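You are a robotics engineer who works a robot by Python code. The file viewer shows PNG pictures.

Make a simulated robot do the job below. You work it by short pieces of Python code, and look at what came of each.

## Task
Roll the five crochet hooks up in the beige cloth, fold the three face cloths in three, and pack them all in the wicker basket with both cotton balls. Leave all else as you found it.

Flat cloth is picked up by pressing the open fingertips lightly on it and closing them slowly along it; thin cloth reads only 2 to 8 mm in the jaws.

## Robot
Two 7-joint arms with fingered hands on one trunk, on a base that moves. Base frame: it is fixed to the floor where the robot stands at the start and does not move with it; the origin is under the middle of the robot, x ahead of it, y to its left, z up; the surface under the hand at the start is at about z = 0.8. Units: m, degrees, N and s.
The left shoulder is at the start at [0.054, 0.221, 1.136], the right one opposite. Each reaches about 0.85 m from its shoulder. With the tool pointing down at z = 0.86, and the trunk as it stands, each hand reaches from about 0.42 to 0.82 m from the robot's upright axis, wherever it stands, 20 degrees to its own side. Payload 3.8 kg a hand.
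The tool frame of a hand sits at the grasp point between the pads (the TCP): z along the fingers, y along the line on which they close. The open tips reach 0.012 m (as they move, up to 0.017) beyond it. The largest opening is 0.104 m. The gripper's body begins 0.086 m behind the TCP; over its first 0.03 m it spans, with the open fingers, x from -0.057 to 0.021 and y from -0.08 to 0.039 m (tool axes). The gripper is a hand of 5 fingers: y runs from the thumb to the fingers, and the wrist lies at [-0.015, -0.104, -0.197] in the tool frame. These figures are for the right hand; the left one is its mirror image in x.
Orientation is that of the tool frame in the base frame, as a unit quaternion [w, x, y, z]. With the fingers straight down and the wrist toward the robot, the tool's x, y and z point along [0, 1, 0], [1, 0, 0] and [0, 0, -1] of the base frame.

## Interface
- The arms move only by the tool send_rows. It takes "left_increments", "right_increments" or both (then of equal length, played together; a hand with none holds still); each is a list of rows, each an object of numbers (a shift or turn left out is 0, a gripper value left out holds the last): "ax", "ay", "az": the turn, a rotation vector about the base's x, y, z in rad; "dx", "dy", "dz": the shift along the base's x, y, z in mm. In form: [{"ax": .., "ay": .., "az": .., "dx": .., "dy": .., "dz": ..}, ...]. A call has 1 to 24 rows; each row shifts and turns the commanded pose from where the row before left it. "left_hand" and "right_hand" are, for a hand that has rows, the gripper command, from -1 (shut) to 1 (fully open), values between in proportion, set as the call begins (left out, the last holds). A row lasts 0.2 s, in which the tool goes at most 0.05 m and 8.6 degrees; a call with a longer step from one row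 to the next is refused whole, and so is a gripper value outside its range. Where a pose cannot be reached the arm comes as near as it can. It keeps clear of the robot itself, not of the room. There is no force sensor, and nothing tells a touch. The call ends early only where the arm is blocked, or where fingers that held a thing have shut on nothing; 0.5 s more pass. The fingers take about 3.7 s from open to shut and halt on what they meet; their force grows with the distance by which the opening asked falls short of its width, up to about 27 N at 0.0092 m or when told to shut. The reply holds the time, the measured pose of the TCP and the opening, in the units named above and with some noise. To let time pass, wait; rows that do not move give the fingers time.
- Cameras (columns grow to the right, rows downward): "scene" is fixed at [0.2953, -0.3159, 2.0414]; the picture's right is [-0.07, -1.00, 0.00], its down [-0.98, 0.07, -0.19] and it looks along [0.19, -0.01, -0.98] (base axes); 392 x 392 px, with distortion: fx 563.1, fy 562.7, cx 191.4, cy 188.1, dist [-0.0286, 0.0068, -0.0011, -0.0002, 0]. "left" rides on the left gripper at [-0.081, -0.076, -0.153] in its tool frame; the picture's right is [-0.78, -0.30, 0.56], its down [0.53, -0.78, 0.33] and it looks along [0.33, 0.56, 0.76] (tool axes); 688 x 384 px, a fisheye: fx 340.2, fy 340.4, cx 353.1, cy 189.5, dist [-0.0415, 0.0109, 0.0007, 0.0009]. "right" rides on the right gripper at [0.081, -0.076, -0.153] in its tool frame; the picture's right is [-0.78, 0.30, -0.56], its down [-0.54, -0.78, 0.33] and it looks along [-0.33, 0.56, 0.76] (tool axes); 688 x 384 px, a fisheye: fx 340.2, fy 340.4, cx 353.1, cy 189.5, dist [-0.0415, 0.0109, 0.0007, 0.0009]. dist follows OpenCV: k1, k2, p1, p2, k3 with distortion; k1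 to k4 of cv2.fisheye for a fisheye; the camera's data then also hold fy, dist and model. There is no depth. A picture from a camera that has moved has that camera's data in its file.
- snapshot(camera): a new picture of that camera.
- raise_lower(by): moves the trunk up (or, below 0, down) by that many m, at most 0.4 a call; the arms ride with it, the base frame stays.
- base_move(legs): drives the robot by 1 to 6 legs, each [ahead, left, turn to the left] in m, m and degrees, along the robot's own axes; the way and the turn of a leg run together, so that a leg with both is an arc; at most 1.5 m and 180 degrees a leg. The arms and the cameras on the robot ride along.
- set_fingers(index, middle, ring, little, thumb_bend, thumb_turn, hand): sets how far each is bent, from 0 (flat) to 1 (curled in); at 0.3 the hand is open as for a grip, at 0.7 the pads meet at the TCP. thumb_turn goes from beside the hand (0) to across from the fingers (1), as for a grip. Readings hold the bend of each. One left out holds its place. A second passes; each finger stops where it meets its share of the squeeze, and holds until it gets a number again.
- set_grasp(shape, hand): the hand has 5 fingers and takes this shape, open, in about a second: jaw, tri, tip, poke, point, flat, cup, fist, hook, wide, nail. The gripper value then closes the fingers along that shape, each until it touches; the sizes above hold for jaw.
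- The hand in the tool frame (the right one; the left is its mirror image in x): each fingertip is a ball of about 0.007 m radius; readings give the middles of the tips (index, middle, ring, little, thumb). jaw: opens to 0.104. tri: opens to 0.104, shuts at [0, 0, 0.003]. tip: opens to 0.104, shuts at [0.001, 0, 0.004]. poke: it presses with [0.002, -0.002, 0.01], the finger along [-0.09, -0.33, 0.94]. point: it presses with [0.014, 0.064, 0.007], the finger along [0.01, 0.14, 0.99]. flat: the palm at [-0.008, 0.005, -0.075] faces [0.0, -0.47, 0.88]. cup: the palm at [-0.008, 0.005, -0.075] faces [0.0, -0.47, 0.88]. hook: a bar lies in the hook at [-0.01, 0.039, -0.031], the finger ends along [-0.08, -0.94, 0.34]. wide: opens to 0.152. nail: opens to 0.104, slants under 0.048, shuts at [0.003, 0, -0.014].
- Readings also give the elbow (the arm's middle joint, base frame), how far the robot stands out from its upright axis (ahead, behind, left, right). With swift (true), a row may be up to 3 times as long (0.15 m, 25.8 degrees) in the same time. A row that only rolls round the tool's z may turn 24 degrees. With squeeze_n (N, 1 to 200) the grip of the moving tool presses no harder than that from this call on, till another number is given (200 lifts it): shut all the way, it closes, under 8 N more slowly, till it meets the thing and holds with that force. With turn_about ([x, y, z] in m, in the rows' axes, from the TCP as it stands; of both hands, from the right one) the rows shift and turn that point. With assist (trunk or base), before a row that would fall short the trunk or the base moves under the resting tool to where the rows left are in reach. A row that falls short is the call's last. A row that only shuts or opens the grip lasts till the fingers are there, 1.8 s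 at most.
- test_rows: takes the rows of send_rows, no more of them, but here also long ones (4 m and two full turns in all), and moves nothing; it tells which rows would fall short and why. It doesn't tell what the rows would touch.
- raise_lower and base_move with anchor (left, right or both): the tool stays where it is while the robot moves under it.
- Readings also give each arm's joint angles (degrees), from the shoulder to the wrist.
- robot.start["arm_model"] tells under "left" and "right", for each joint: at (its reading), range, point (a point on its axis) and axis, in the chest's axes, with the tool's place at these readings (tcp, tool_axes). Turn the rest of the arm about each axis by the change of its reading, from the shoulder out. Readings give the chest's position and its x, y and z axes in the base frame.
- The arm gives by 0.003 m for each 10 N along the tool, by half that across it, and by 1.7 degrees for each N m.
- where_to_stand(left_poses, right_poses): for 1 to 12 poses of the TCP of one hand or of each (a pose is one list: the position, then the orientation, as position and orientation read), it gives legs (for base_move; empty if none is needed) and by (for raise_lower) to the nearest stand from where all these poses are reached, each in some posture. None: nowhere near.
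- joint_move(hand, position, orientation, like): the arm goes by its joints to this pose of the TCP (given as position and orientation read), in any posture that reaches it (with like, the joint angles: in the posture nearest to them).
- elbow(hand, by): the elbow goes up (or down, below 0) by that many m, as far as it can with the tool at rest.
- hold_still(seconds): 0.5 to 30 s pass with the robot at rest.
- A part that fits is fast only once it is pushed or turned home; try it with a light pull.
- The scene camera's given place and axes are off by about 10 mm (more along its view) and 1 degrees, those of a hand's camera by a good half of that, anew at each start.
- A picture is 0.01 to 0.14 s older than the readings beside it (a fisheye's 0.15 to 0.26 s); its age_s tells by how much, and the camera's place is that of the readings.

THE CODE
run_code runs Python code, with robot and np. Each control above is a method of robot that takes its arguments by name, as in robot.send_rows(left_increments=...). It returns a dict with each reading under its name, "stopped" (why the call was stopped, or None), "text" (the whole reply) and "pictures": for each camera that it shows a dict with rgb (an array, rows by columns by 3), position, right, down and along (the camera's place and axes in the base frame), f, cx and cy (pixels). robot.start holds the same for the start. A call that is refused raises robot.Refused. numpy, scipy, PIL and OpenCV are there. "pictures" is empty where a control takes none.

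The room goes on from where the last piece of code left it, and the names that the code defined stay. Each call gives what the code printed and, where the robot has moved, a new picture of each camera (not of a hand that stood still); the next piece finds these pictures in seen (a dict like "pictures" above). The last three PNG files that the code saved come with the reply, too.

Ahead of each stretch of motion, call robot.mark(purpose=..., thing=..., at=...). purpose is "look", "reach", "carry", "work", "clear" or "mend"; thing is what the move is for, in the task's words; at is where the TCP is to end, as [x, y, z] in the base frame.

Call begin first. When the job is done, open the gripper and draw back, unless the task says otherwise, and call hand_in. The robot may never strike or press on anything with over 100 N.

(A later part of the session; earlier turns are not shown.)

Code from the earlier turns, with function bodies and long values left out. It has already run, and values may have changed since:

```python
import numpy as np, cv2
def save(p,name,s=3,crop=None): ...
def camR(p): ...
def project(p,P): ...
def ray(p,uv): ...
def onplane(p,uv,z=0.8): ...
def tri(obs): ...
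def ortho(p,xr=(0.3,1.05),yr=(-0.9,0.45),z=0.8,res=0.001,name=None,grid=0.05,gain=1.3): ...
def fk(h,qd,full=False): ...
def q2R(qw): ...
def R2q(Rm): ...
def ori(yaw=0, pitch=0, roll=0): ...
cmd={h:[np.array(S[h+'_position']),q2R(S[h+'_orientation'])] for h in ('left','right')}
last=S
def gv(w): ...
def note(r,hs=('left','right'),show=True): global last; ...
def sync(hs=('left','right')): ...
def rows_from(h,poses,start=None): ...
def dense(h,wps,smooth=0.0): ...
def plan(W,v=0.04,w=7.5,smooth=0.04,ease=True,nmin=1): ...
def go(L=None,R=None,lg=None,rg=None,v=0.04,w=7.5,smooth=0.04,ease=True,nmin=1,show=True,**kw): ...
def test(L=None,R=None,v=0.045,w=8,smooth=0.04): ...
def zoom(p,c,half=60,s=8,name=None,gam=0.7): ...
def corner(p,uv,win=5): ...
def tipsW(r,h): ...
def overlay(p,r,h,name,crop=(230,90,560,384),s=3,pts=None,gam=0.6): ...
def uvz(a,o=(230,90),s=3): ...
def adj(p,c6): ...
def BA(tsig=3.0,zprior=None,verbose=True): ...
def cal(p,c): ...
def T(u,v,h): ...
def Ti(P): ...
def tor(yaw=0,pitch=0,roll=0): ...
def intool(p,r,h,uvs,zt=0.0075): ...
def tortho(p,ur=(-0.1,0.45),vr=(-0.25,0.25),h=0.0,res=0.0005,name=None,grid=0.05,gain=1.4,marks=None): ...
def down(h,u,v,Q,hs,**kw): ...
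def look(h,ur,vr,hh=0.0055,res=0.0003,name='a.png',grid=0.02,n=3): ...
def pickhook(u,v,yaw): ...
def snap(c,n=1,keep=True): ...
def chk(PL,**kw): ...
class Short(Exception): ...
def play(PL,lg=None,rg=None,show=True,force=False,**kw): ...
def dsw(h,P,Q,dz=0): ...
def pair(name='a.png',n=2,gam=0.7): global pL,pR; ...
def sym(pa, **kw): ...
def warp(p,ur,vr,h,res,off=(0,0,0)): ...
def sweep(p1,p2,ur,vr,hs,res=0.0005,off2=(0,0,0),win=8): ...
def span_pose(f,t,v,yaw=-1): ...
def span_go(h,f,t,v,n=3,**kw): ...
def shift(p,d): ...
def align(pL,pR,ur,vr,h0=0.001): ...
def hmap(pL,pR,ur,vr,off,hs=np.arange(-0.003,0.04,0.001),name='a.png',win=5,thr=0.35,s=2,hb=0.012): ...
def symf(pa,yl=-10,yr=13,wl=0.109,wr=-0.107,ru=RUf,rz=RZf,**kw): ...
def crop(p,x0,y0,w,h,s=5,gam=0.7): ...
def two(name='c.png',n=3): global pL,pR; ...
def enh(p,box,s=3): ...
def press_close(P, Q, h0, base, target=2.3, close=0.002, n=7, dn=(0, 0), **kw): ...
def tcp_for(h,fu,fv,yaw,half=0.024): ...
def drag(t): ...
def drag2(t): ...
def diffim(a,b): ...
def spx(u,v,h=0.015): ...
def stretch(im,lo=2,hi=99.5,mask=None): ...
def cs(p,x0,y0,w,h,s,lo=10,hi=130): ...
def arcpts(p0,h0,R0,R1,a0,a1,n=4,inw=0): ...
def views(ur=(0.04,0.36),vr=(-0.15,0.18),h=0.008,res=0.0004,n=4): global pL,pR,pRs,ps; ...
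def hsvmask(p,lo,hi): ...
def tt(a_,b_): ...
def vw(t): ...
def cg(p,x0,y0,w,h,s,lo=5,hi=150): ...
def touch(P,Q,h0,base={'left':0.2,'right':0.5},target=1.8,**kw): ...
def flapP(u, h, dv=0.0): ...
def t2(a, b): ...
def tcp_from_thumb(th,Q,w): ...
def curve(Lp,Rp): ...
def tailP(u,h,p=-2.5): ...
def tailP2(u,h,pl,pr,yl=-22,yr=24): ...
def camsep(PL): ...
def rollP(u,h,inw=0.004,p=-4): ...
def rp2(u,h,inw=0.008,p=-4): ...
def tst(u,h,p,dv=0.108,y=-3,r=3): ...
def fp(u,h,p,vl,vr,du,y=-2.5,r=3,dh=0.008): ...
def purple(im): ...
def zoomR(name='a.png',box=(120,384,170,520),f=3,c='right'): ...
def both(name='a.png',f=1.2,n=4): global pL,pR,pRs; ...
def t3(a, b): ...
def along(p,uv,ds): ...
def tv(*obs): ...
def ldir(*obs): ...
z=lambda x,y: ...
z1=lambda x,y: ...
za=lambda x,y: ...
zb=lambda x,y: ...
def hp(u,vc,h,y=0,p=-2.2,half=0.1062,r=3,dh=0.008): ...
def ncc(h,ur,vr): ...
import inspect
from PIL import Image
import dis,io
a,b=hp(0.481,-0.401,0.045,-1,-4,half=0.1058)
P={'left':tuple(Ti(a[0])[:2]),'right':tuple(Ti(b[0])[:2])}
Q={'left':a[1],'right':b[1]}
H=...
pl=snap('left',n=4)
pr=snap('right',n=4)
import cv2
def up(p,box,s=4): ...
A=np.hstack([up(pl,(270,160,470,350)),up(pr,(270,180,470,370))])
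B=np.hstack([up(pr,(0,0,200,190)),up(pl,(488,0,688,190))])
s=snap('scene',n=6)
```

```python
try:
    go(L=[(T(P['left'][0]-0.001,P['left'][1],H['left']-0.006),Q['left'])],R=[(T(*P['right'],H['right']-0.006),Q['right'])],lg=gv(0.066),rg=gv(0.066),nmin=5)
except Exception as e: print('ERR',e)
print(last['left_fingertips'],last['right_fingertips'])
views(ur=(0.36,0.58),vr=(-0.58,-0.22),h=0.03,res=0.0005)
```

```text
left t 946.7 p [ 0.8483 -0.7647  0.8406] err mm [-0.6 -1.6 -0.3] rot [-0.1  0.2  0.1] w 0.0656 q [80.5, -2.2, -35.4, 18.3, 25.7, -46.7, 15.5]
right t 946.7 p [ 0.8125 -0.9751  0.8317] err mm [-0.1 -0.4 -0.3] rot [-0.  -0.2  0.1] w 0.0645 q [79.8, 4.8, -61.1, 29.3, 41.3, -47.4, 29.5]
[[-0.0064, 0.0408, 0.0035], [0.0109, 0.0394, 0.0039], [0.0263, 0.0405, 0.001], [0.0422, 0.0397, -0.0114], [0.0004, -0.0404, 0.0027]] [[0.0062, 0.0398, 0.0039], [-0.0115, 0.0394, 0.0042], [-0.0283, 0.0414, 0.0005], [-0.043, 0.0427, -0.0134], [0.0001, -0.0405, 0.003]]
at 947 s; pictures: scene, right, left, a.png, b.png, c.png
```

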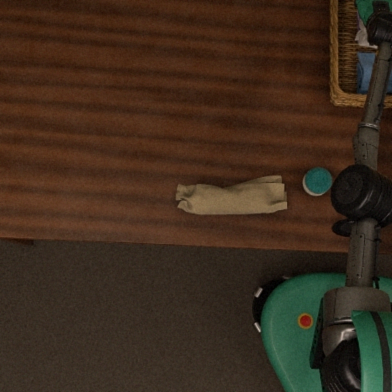

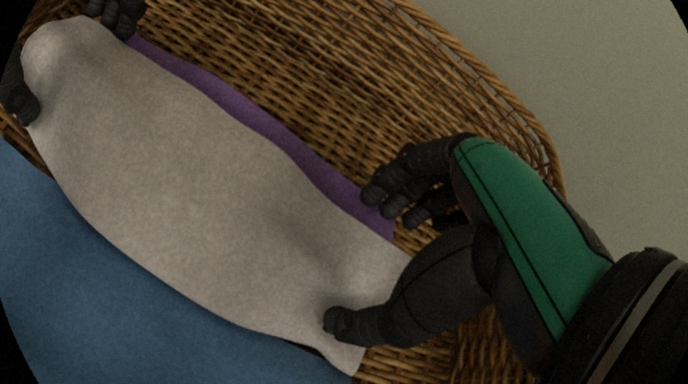

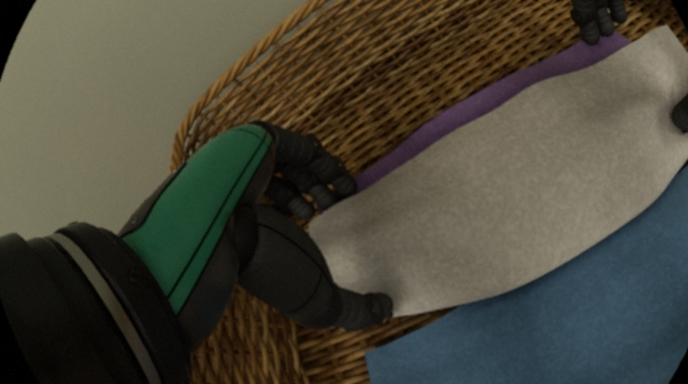

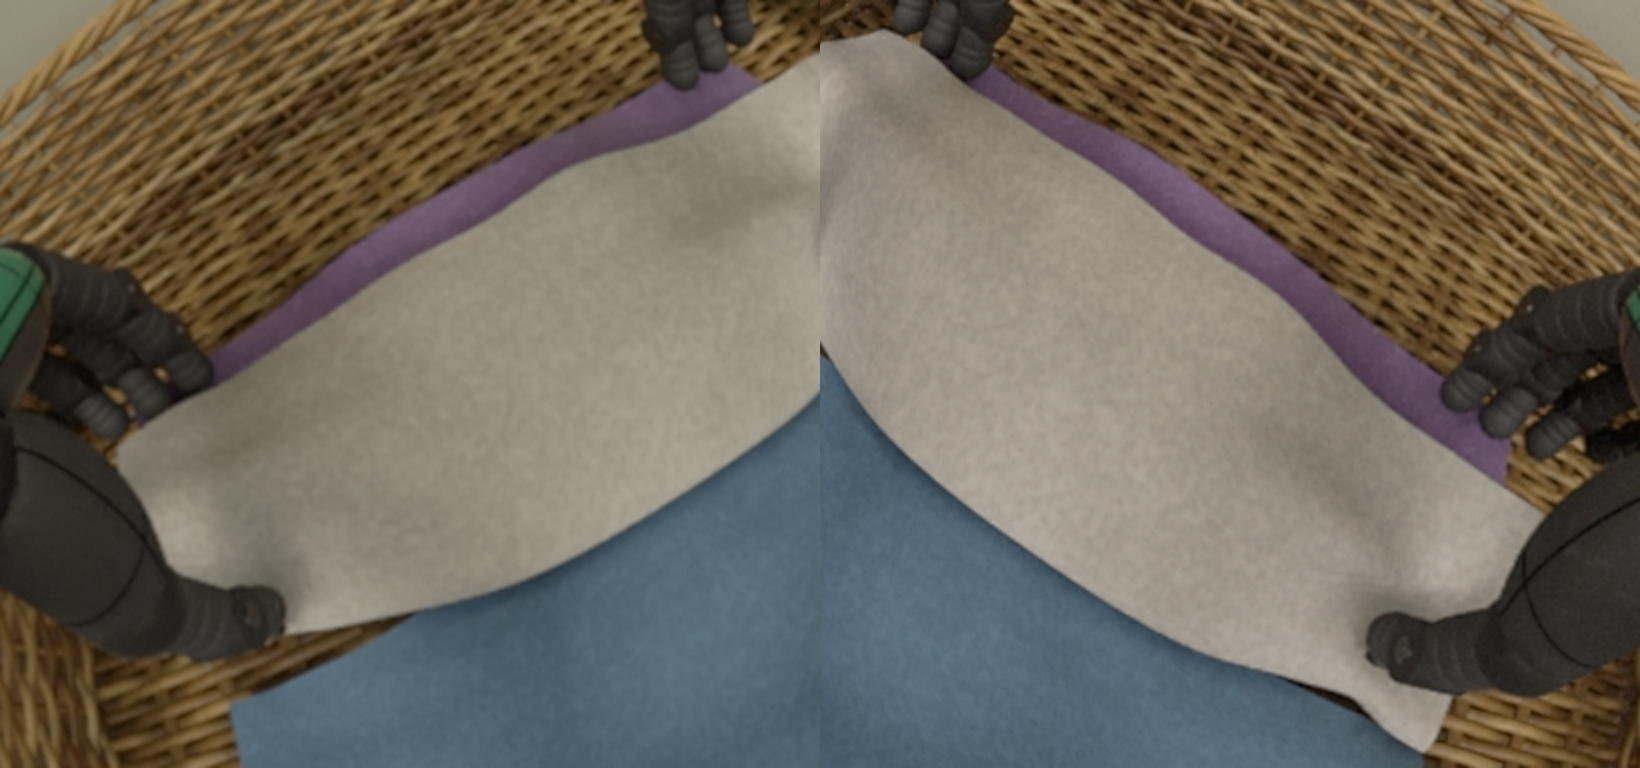

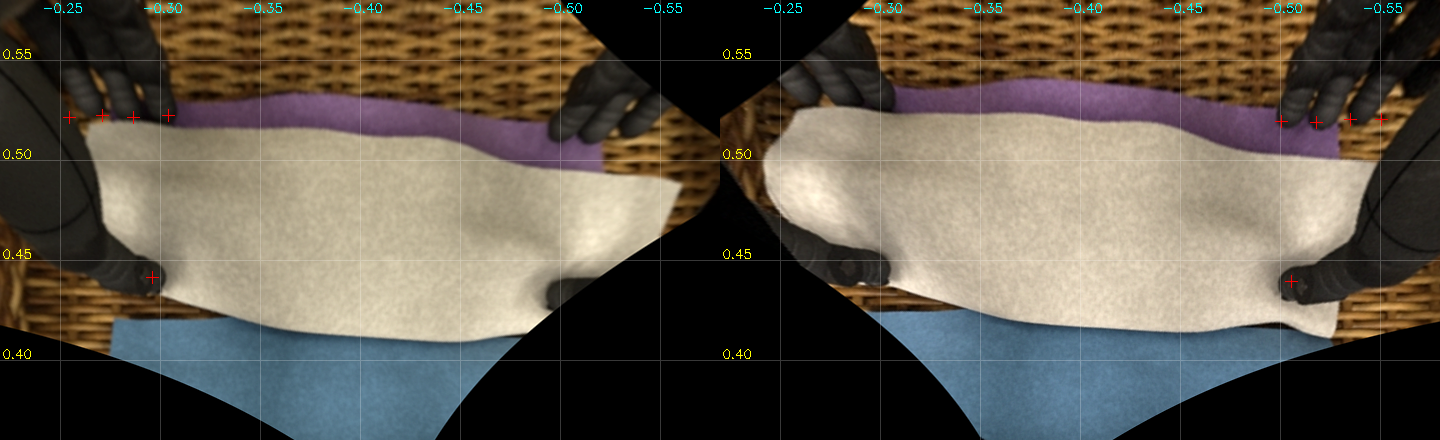

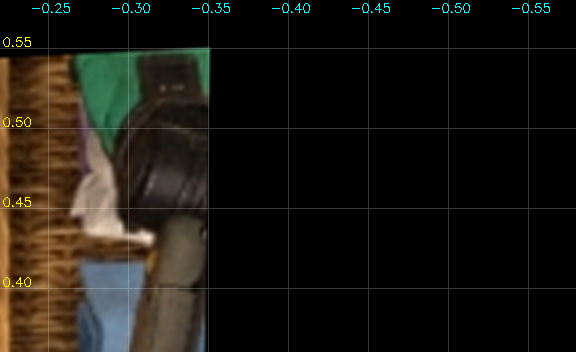

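```python
W=[hp(0.479,-0.401,0.065,-1,-4,half=0.1058),hp(0.455,-0.402,0.12,0,-6),hp(0.40,-0.402,0.155,0,-6)]
try:
    go(L=[w[0] for w in W],R=[w[1] for w in W],v=0.025)
except Exception as e: print('ERR',e)
views(ur=(0.30,0.58),vr=(-0.58,-0.22),h=0.035,res=0.0005)
```

```text
left t 948.7 p [ 0.7675 -0.7531  0.9568] err mm [-0.3 -0.4 -0.2] rot [ 0.1  0.2 -0.1] w 0.0656 q [68.5, 17.9, -39.7, 76.4, 26.9, -78.5, 33.0]
right t 948.7 p [ 0.7339 -0.9659  0.9483] err mm [-0.  -0.4 -0.7] rot [ 0.2  0.  -0.1] w 0.0645 q [79.2, 27.3, -61.4, 78.1, 40.7, -71.2, 46.0]
at 949 s; pictures: scene, right, left, a.png, b.png, c.png
```

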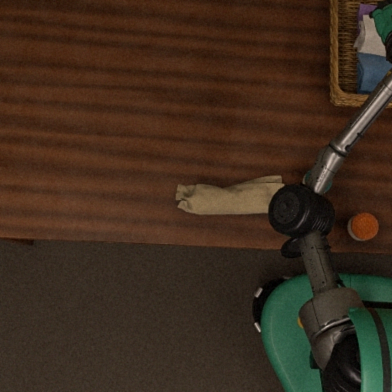

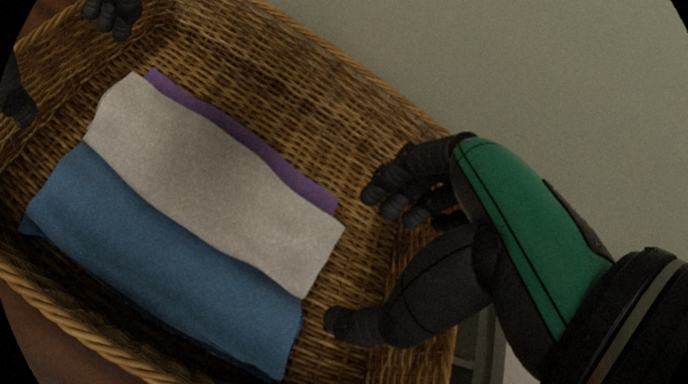

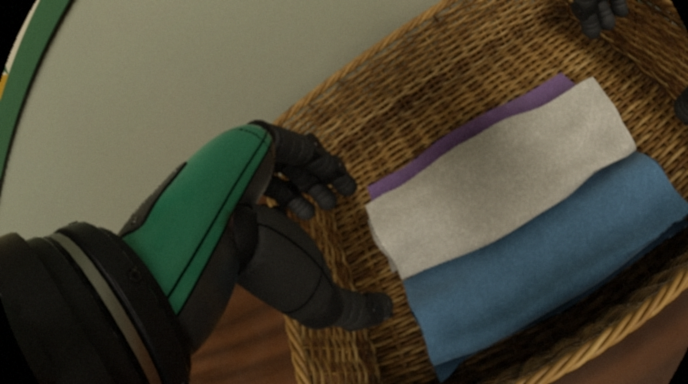

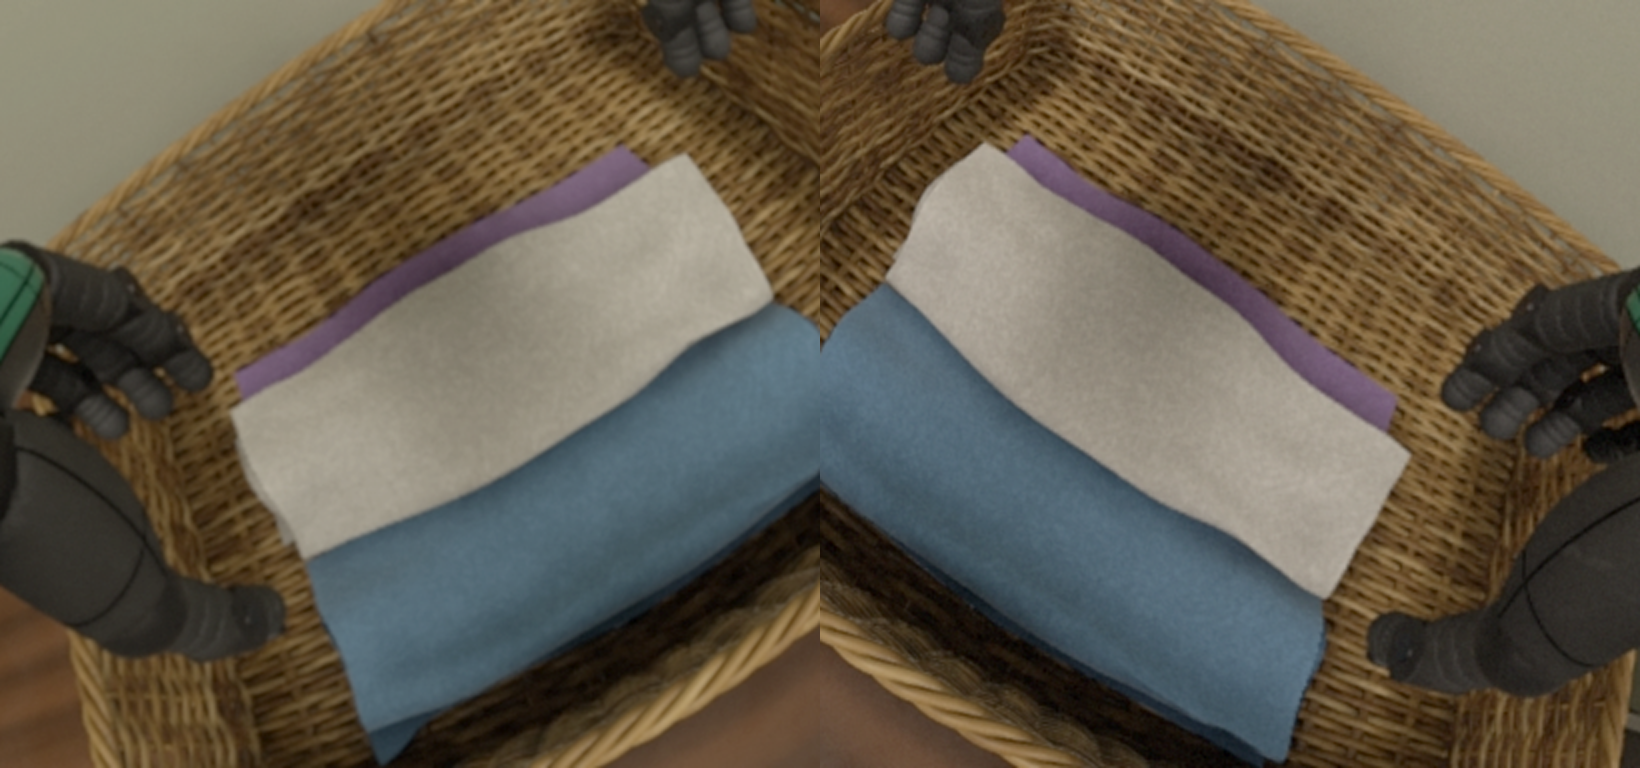

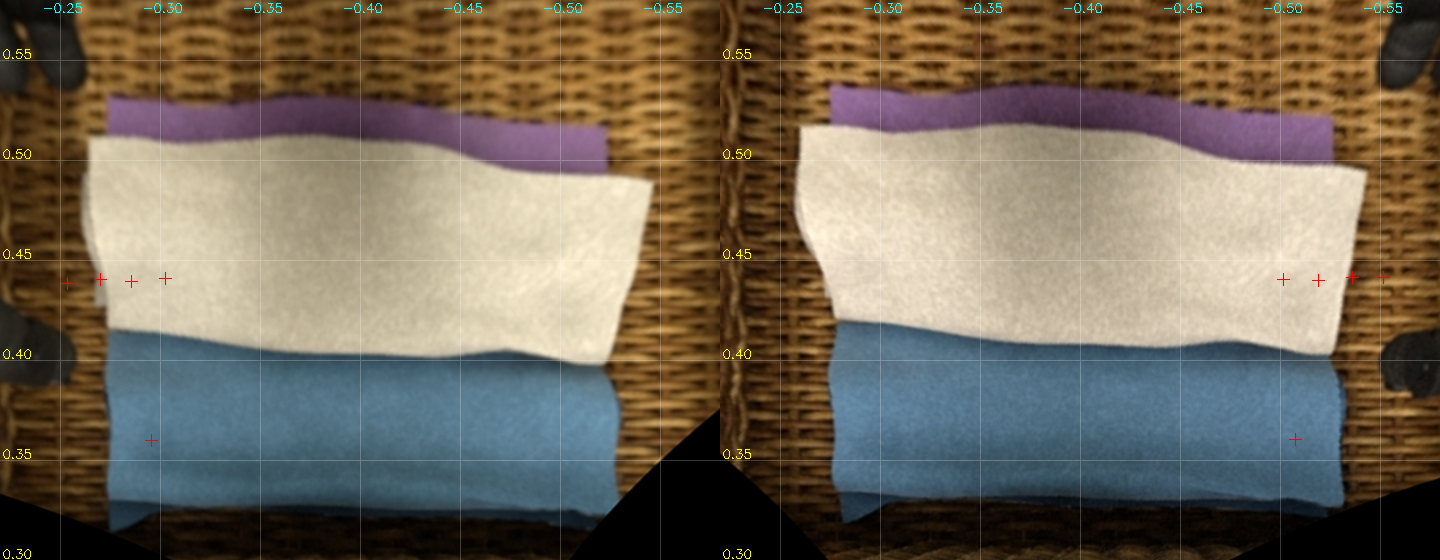

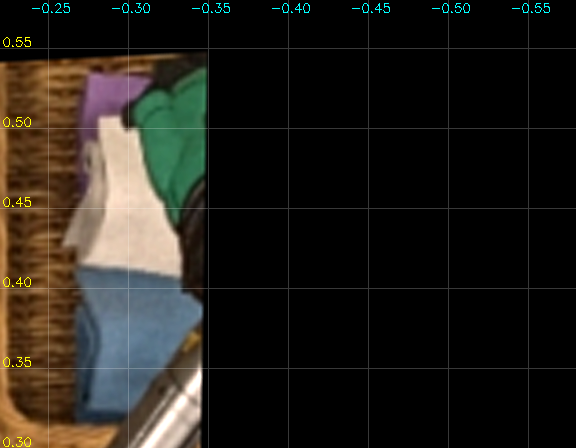

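```python
print(t2((232,411),(984,143)), 'white far-left')
print(t2((688,154),(1411,456)), 'white far-right')
print(t2((303,558),(887,278)), 'white near-left')
print(t2((773,298),(1324,600)), 'white near-right')
print(t2((237,373),(1028,136)), 'purple far-left')
print(t2((622,145),(1396,396)), 'purple far-right')
pl=snap('left',n=4); pr=snap('right',n=4)
A=np.hstack([up(pl,(340,170,480,310),6),up(pr,(50,40,190,180),6)]); Image.fromarray(A).save('a.png')
A=np.hstack([up(pl,(530,50,670,190),6),up(pr,(240,180,380,320),6)]); Image.fromarray(A).save('b.png')
s=snap('scene',n=8); Image.fromarray(up(s,(320,0,392,110),9)).save('c.png')
```

```text
(array([ 0.5008, -0.2714,  0.0507]), np.float64(2.3)) white far-left
(array([ 0.4742, -0.5335,  0.0579]), np.float64(2.6)) white far-right
(array([ 0.4287, -0.2665,  0.0127]), np.float64(2.4)) white near-left
(array([ 0.4038, -0.5287,  0.0245]), np.float64(2.3)) white near-right
(array([ 0.5397, -0.2732,  0.0278]), np.float64(2.5)) purple far-left
(array([ 0.5217, -0.5258,  0.0315]), np.float64(2.4)) purple far-right
at 949 s; pictures: a.png, b.png, c.png
```

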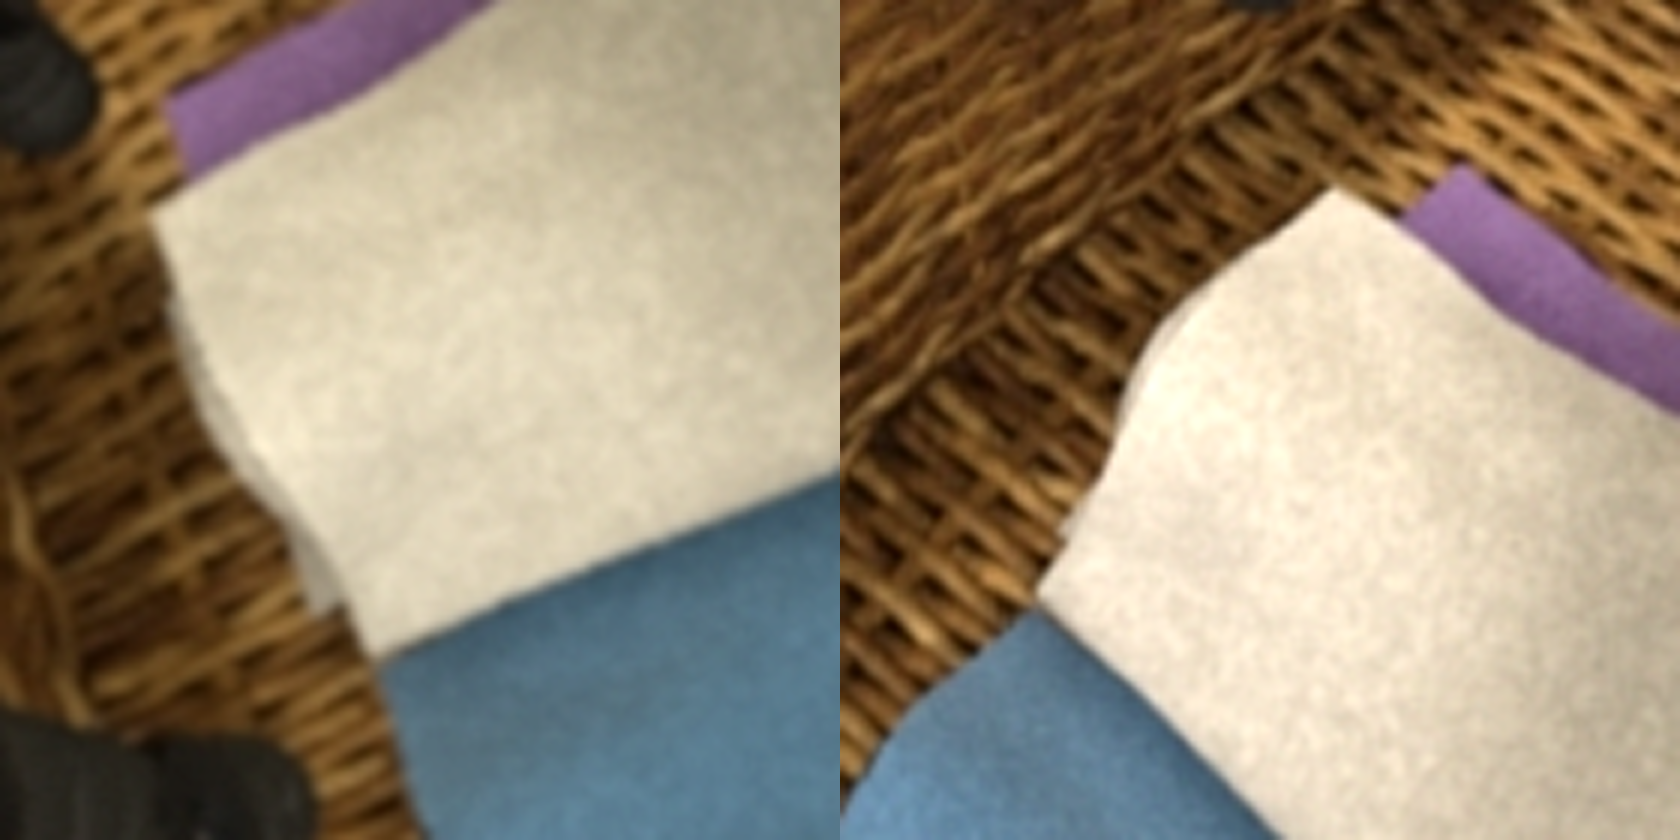

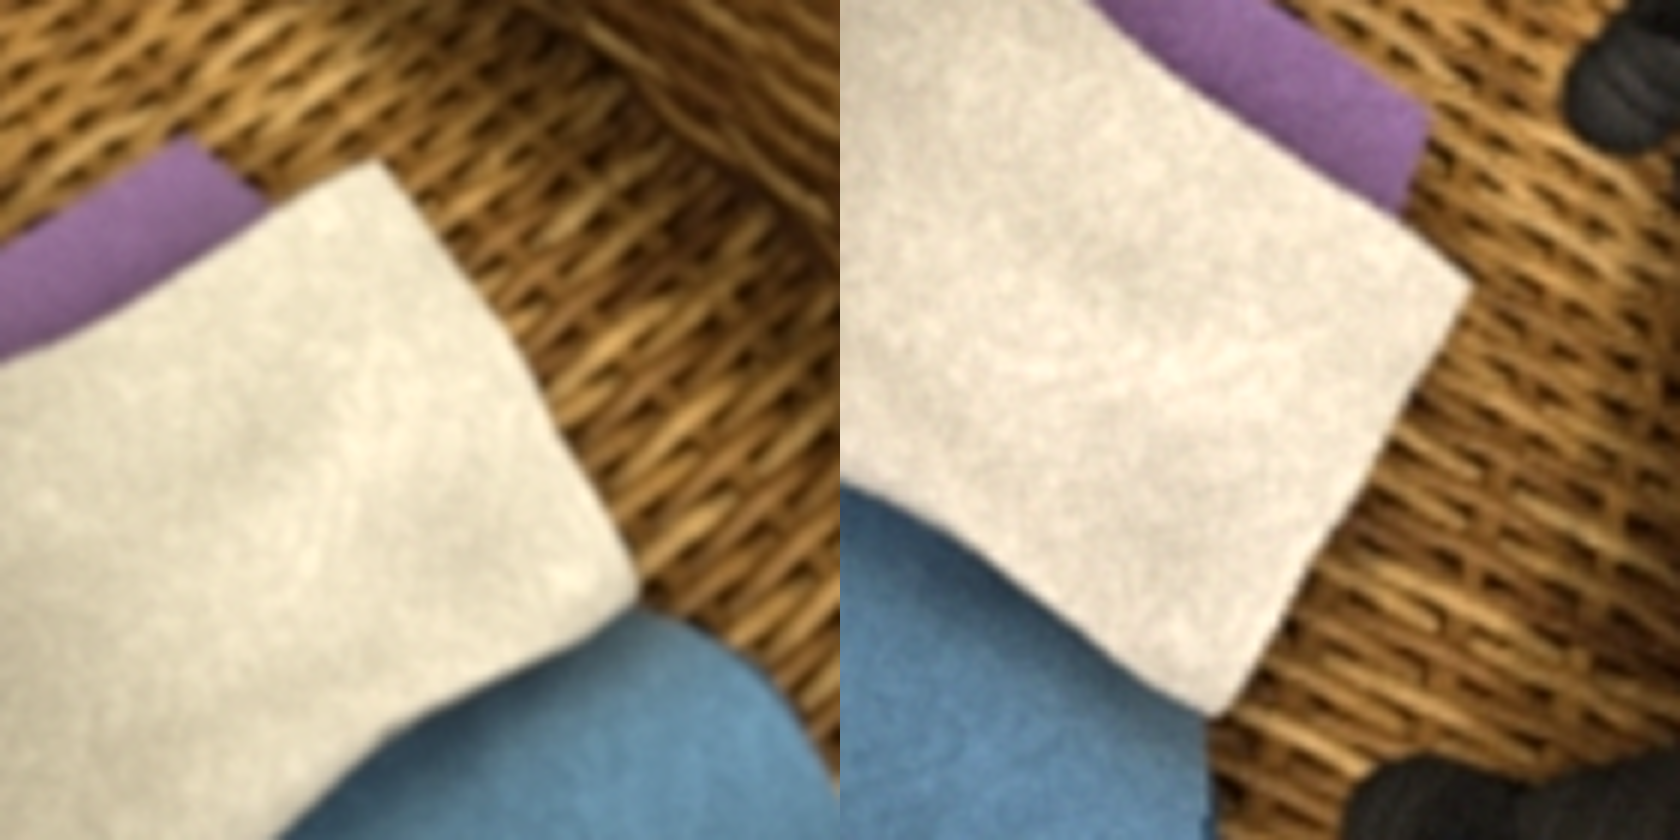

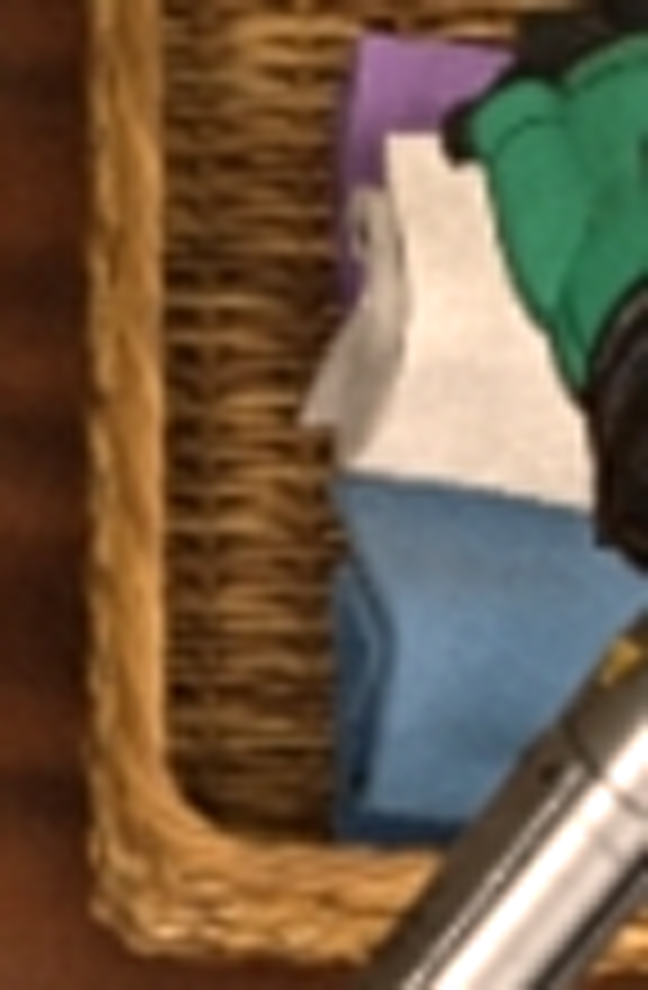

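```python
s=snap('scene',n=10)
_=tortho(cal(s,'scene'),ur=(0.0,0.16),vr=(-0.16,0.16),h=0.012,res=0.00022,name='a.png',grid=0.02)
b=io.StringIO(); dis.dis(rp2,file=b); L=[l for l in b.getvalue().splitlines() if l.strip()]
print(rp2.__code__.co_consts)
print([np.round(Ti(x[0]),4) for x in rp2(0.06,0.012)])
print(last['left_elbow'],last['right_elbow'])
```

```text
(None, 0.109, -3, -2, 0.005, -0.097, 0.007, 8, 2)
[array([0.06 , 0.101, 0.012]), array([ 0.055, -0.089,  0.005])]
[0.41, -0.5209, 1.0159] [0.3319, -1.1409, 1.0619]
at 949 s; pictures: a.png
```

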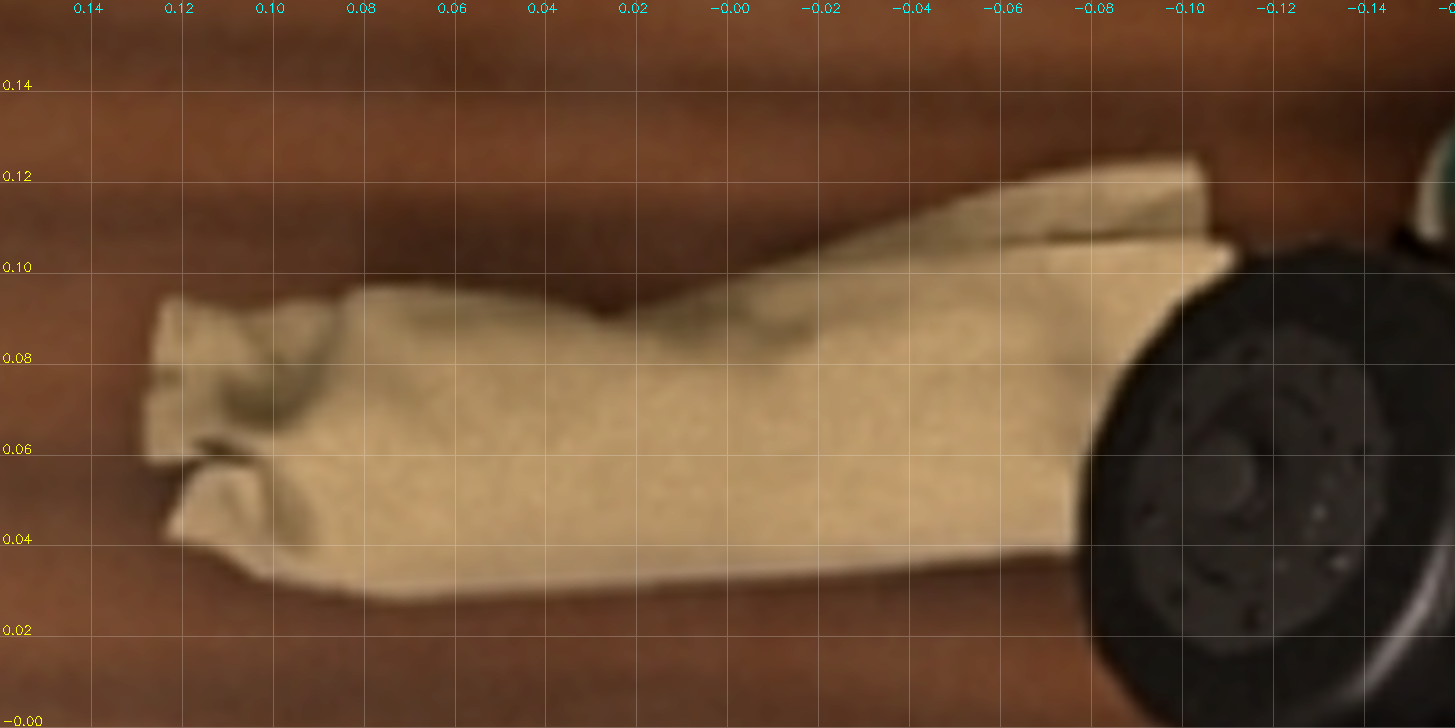

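```python
Lr=(T(0.062,0.109,0.06),tor(-3,-4,-2)); Rr=(T(0.068,-0.095,0.075),tor(8,-4,2))
print(np.abs(Lr[1]-rp2(0.06,0.012)[0][1]).max(), np.abs(Rr[1]-rp2(0.06,0.012)[1][1]).max())
robot.mark(purpose='reach',thing='roll of crochet hooks in the beige cloth',at=[float(x) for x in T(0.062,0.109,0.012)])
r=robot.base_move(legs=[[-0.075,0.42,0.6]])
note(r,show=False); sync()
xy=r['robot x, y, heading']; print(r['stopped'], xy, Ti(np.array([xy[0],xy[1],0.8])))
print({k:np.round(Ti(v[0]),4) for k,v in cmd.items()})
try:
    go(L=[(T(0.12,0.11,0.125),tor(-2,-5,-2)),Lr],R=[(T(0.12,-0.095,0.125),tor(6,-5,2)),Rr],lg=gv(0.052),rg=gv(0.052),v=0.04)
except Exception as e: print('ERR',e)
print(last['left_elbow'],last['right_elbow'])
views(ur=(-0.02,0.18),vr=(-0.2,0.17),h=0.012)
```

```text
0.0 0.0
None [0.0434, -0.347, -7.2] [-0.37219061  0.00921469 -0.002     ]
{'left': array([0.3221, 0.1229, 0.1549]), 'right': array([ 0.3185, -0.0925,  0.1461])}
left t 954.0 p [ 0.4866 -0.3051  0.8621] err mm [-0.4  1.2  0.1] rot [-0.3 -0.4  0.1] w 0.0516 q [32.2, 40.6, -43.2, 135.2, 16.3, -90.1, 54.9]
right t 954.0 p [ 0.4656 -0.508   0.8779] err mm [-0.1  1.3  0.9] rot [ 0.   0.  -0.1] w 0.0518 q [58.7, 55.8, -64.9, 135.5, 31.9, -79.6, 67.0]
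[0.26, 0.024, 0.9318] [0.189, -0.8172, 1.029]
at 954 s; pictures: scene, right, left, a.png, b.png, c.png
```

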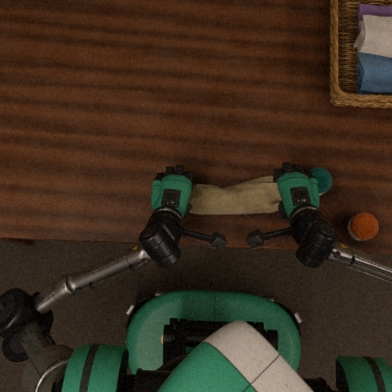

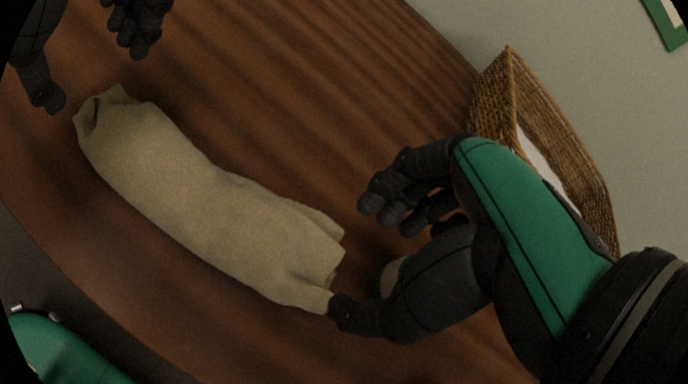

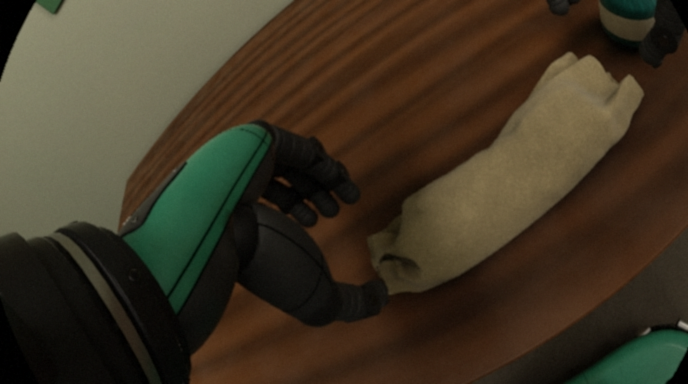

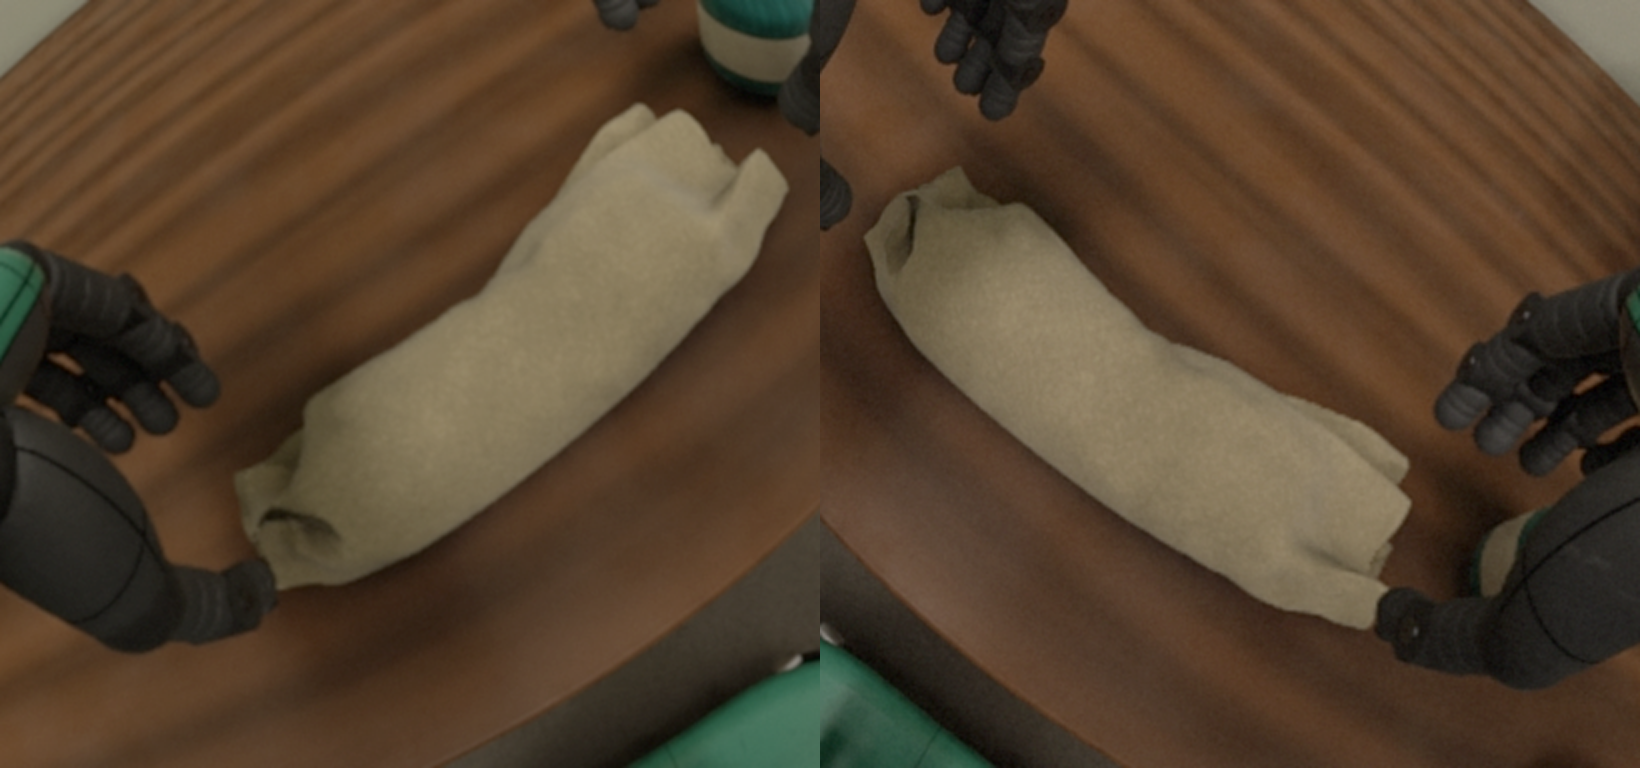

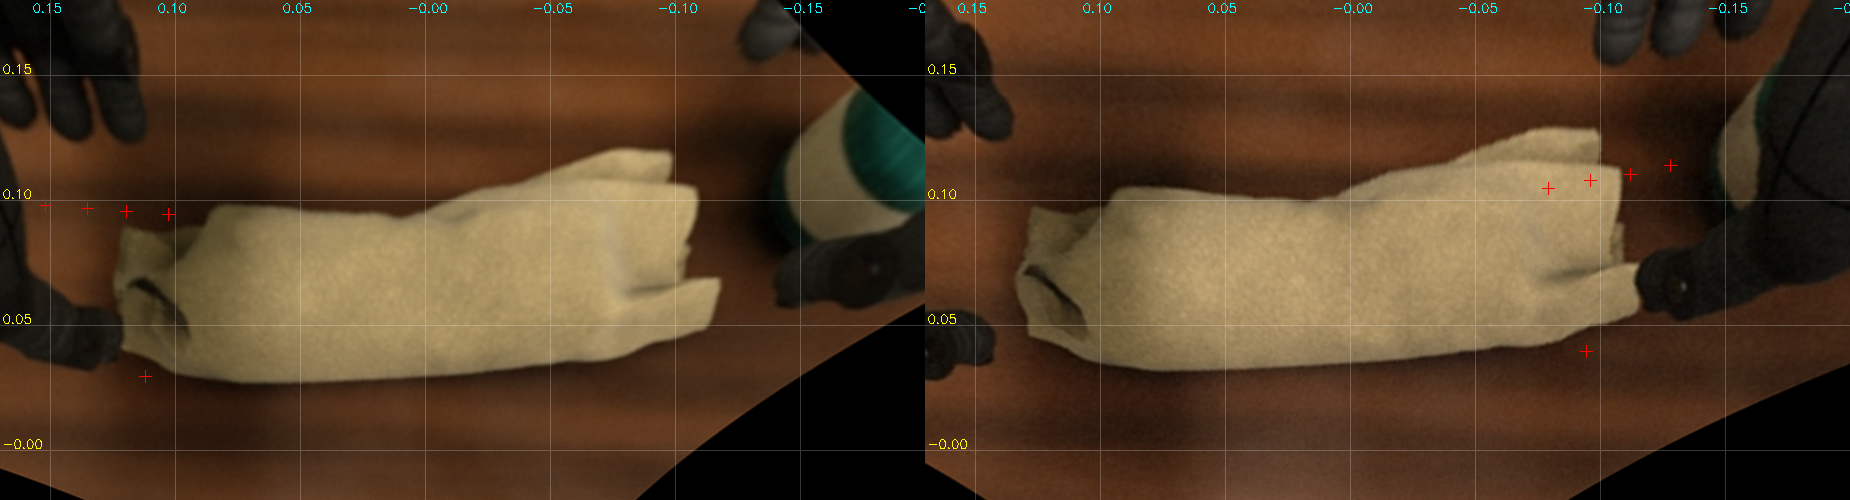

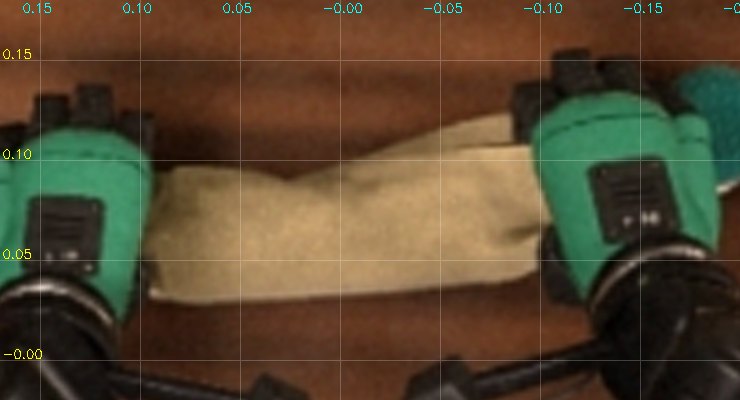

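```python
P={'left':(0.062,0.108),'right':(0.072,-0.095)}; Q={'left':tor(-3,-4,-2),'right':tor(8,-4,2)}
try:
    go(L=[(T(*P['left'],0.024),Q['left'])],R=[(T(*P['right'],0.020),Q['right'])],lg=gv(0.054),rg=gv(0.058),v=0.02)
except Exception as e: print('ERR',e)
views(ur=(-0.02,0.18),vr=(-0.2,0.17),h=0.012)
```

```text
left t 956.0 p [ 0.4874 -0.3057  0.8258] err mm [ 0.5  1.6 -0.2] rot [-0.2 -0.3  0.1] w 0.0532 q [28.6, 41.2, -45.3, 132.3, 12.2, -84.4, 55.7]
right t 956.0 p [ 0.47   -0.5089  0.8236] err mm [0.4 0.9 1.6] rot [-0.1  0.1  0. ] w 0.0567 q [53.1, 55.0, -68.5, 130.9, 23.7, -73.3, 67.9]
at 956 s; pictures: scene, right, left, a.png, b.png, c.png
```

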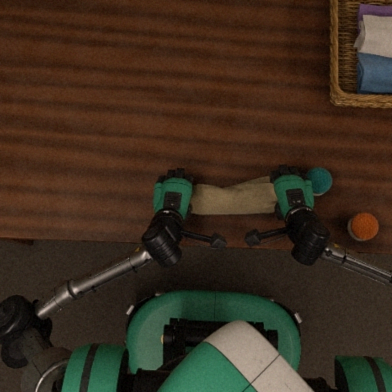

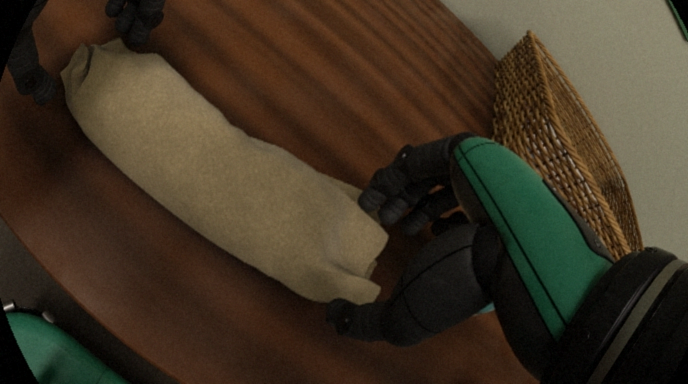

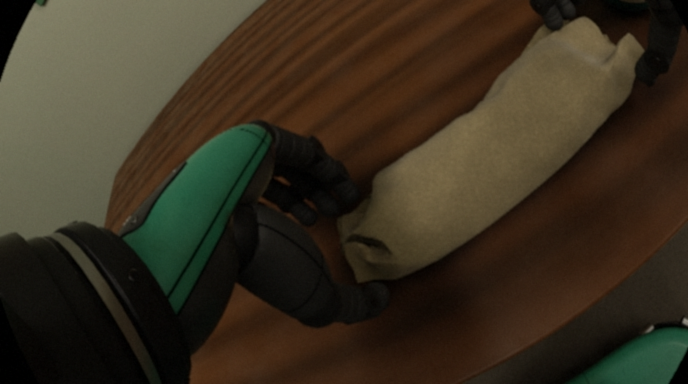

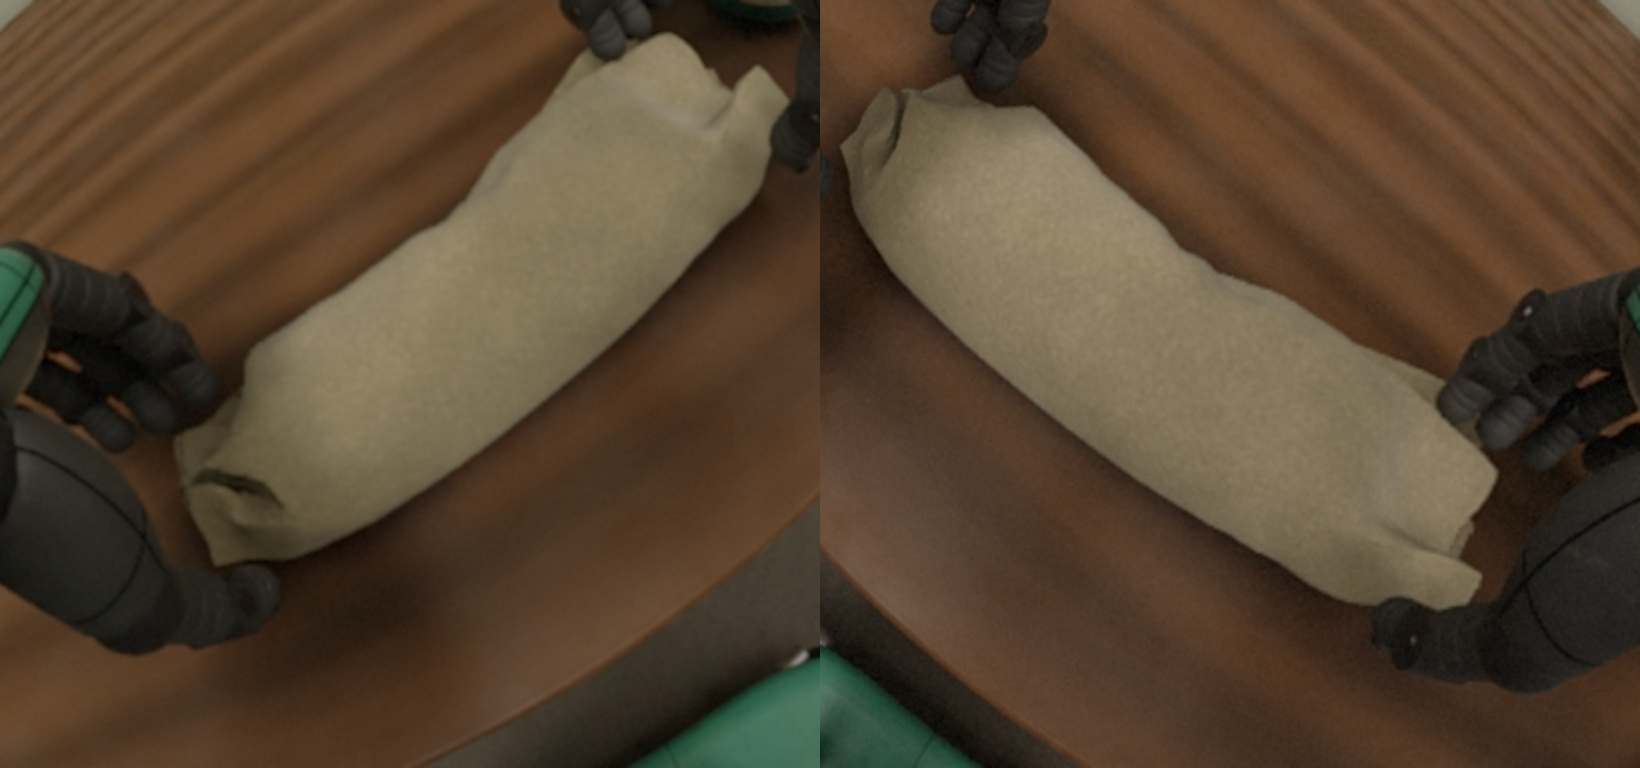

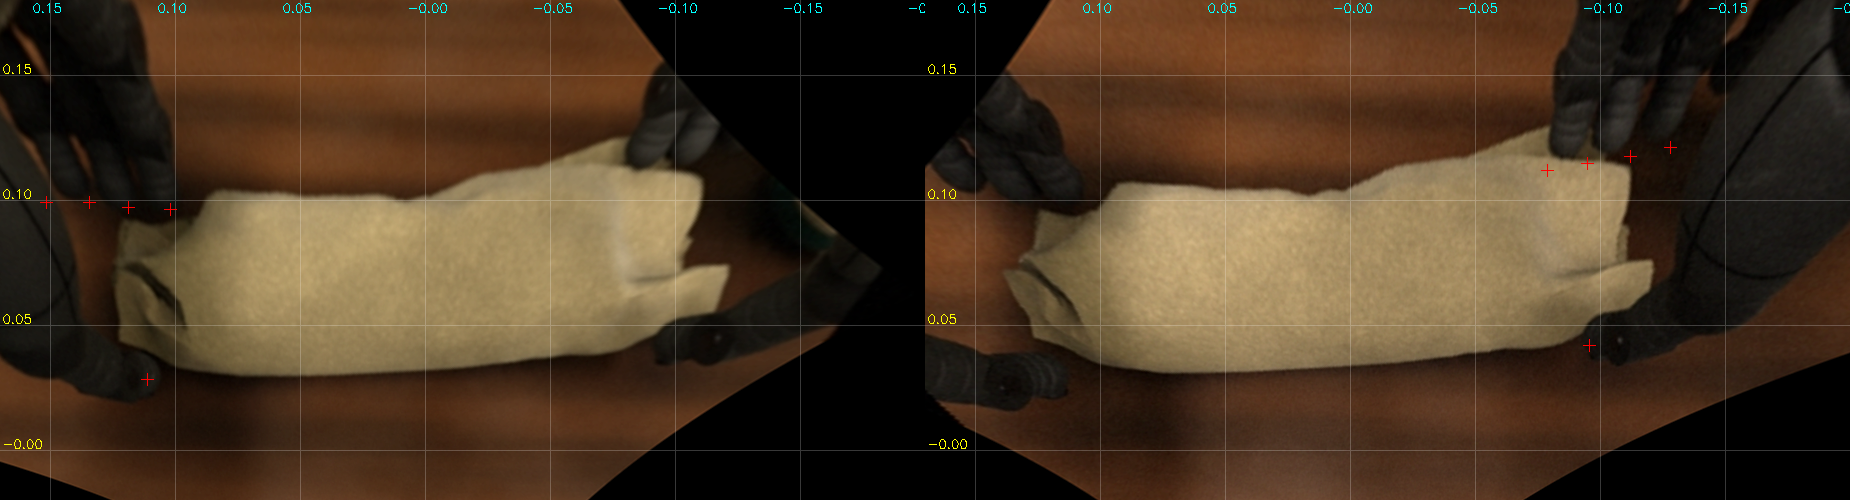

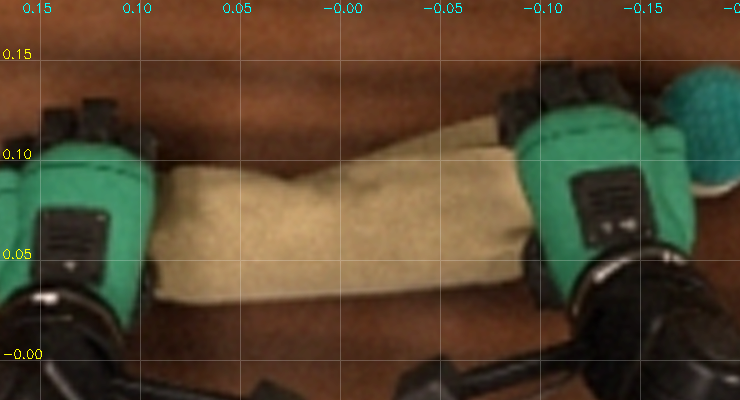

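```python
P={'left':(0.061,0.1075),'right':(0.073,-0.095)}
try:
    Ht=touch(P,Q,{'left':0.012,'right':0.008},base={'left':0.0,'right':0.9},target=1.6); print(Ht)
except Exception as e: print('ERR',e)
print(last['left_fingertips'],last['right_fingertips'])
views(ur=(-0.02,0.18),vr=(-0.2,0.17),h=0.012)
```

```text
press {'left': 0.5, 'right': 0.7} {'left': 0.012, 'right': 0.008}
press {'left': 2.2, 'right': 1.2} {'left': 0.0095, 'right': 0.0071}
{'left': np.float64(0.010099999999999979), 'right': np.float64(0.006700000000000037)}
[[-0.006, 0.0341, 0.0039], [0.011, 0.0339, 0.0045], [0.0266, 0.0353, 0.0014], [0.043, 0.0356, -0.0123], [-0.0001, -0.0346, 0.0031]] [[0.006, 0.0365, 0.0039], [-0.0101, 0.0359, 0.0039], [-0.0272, 0.0367, 0.0002], [-0.0433, 0.0389, -0.013], [-0.0005, -0.036, 0.0028]]
at 958 s; pictures: scene, right, left, a.png, b.png, c.png
```

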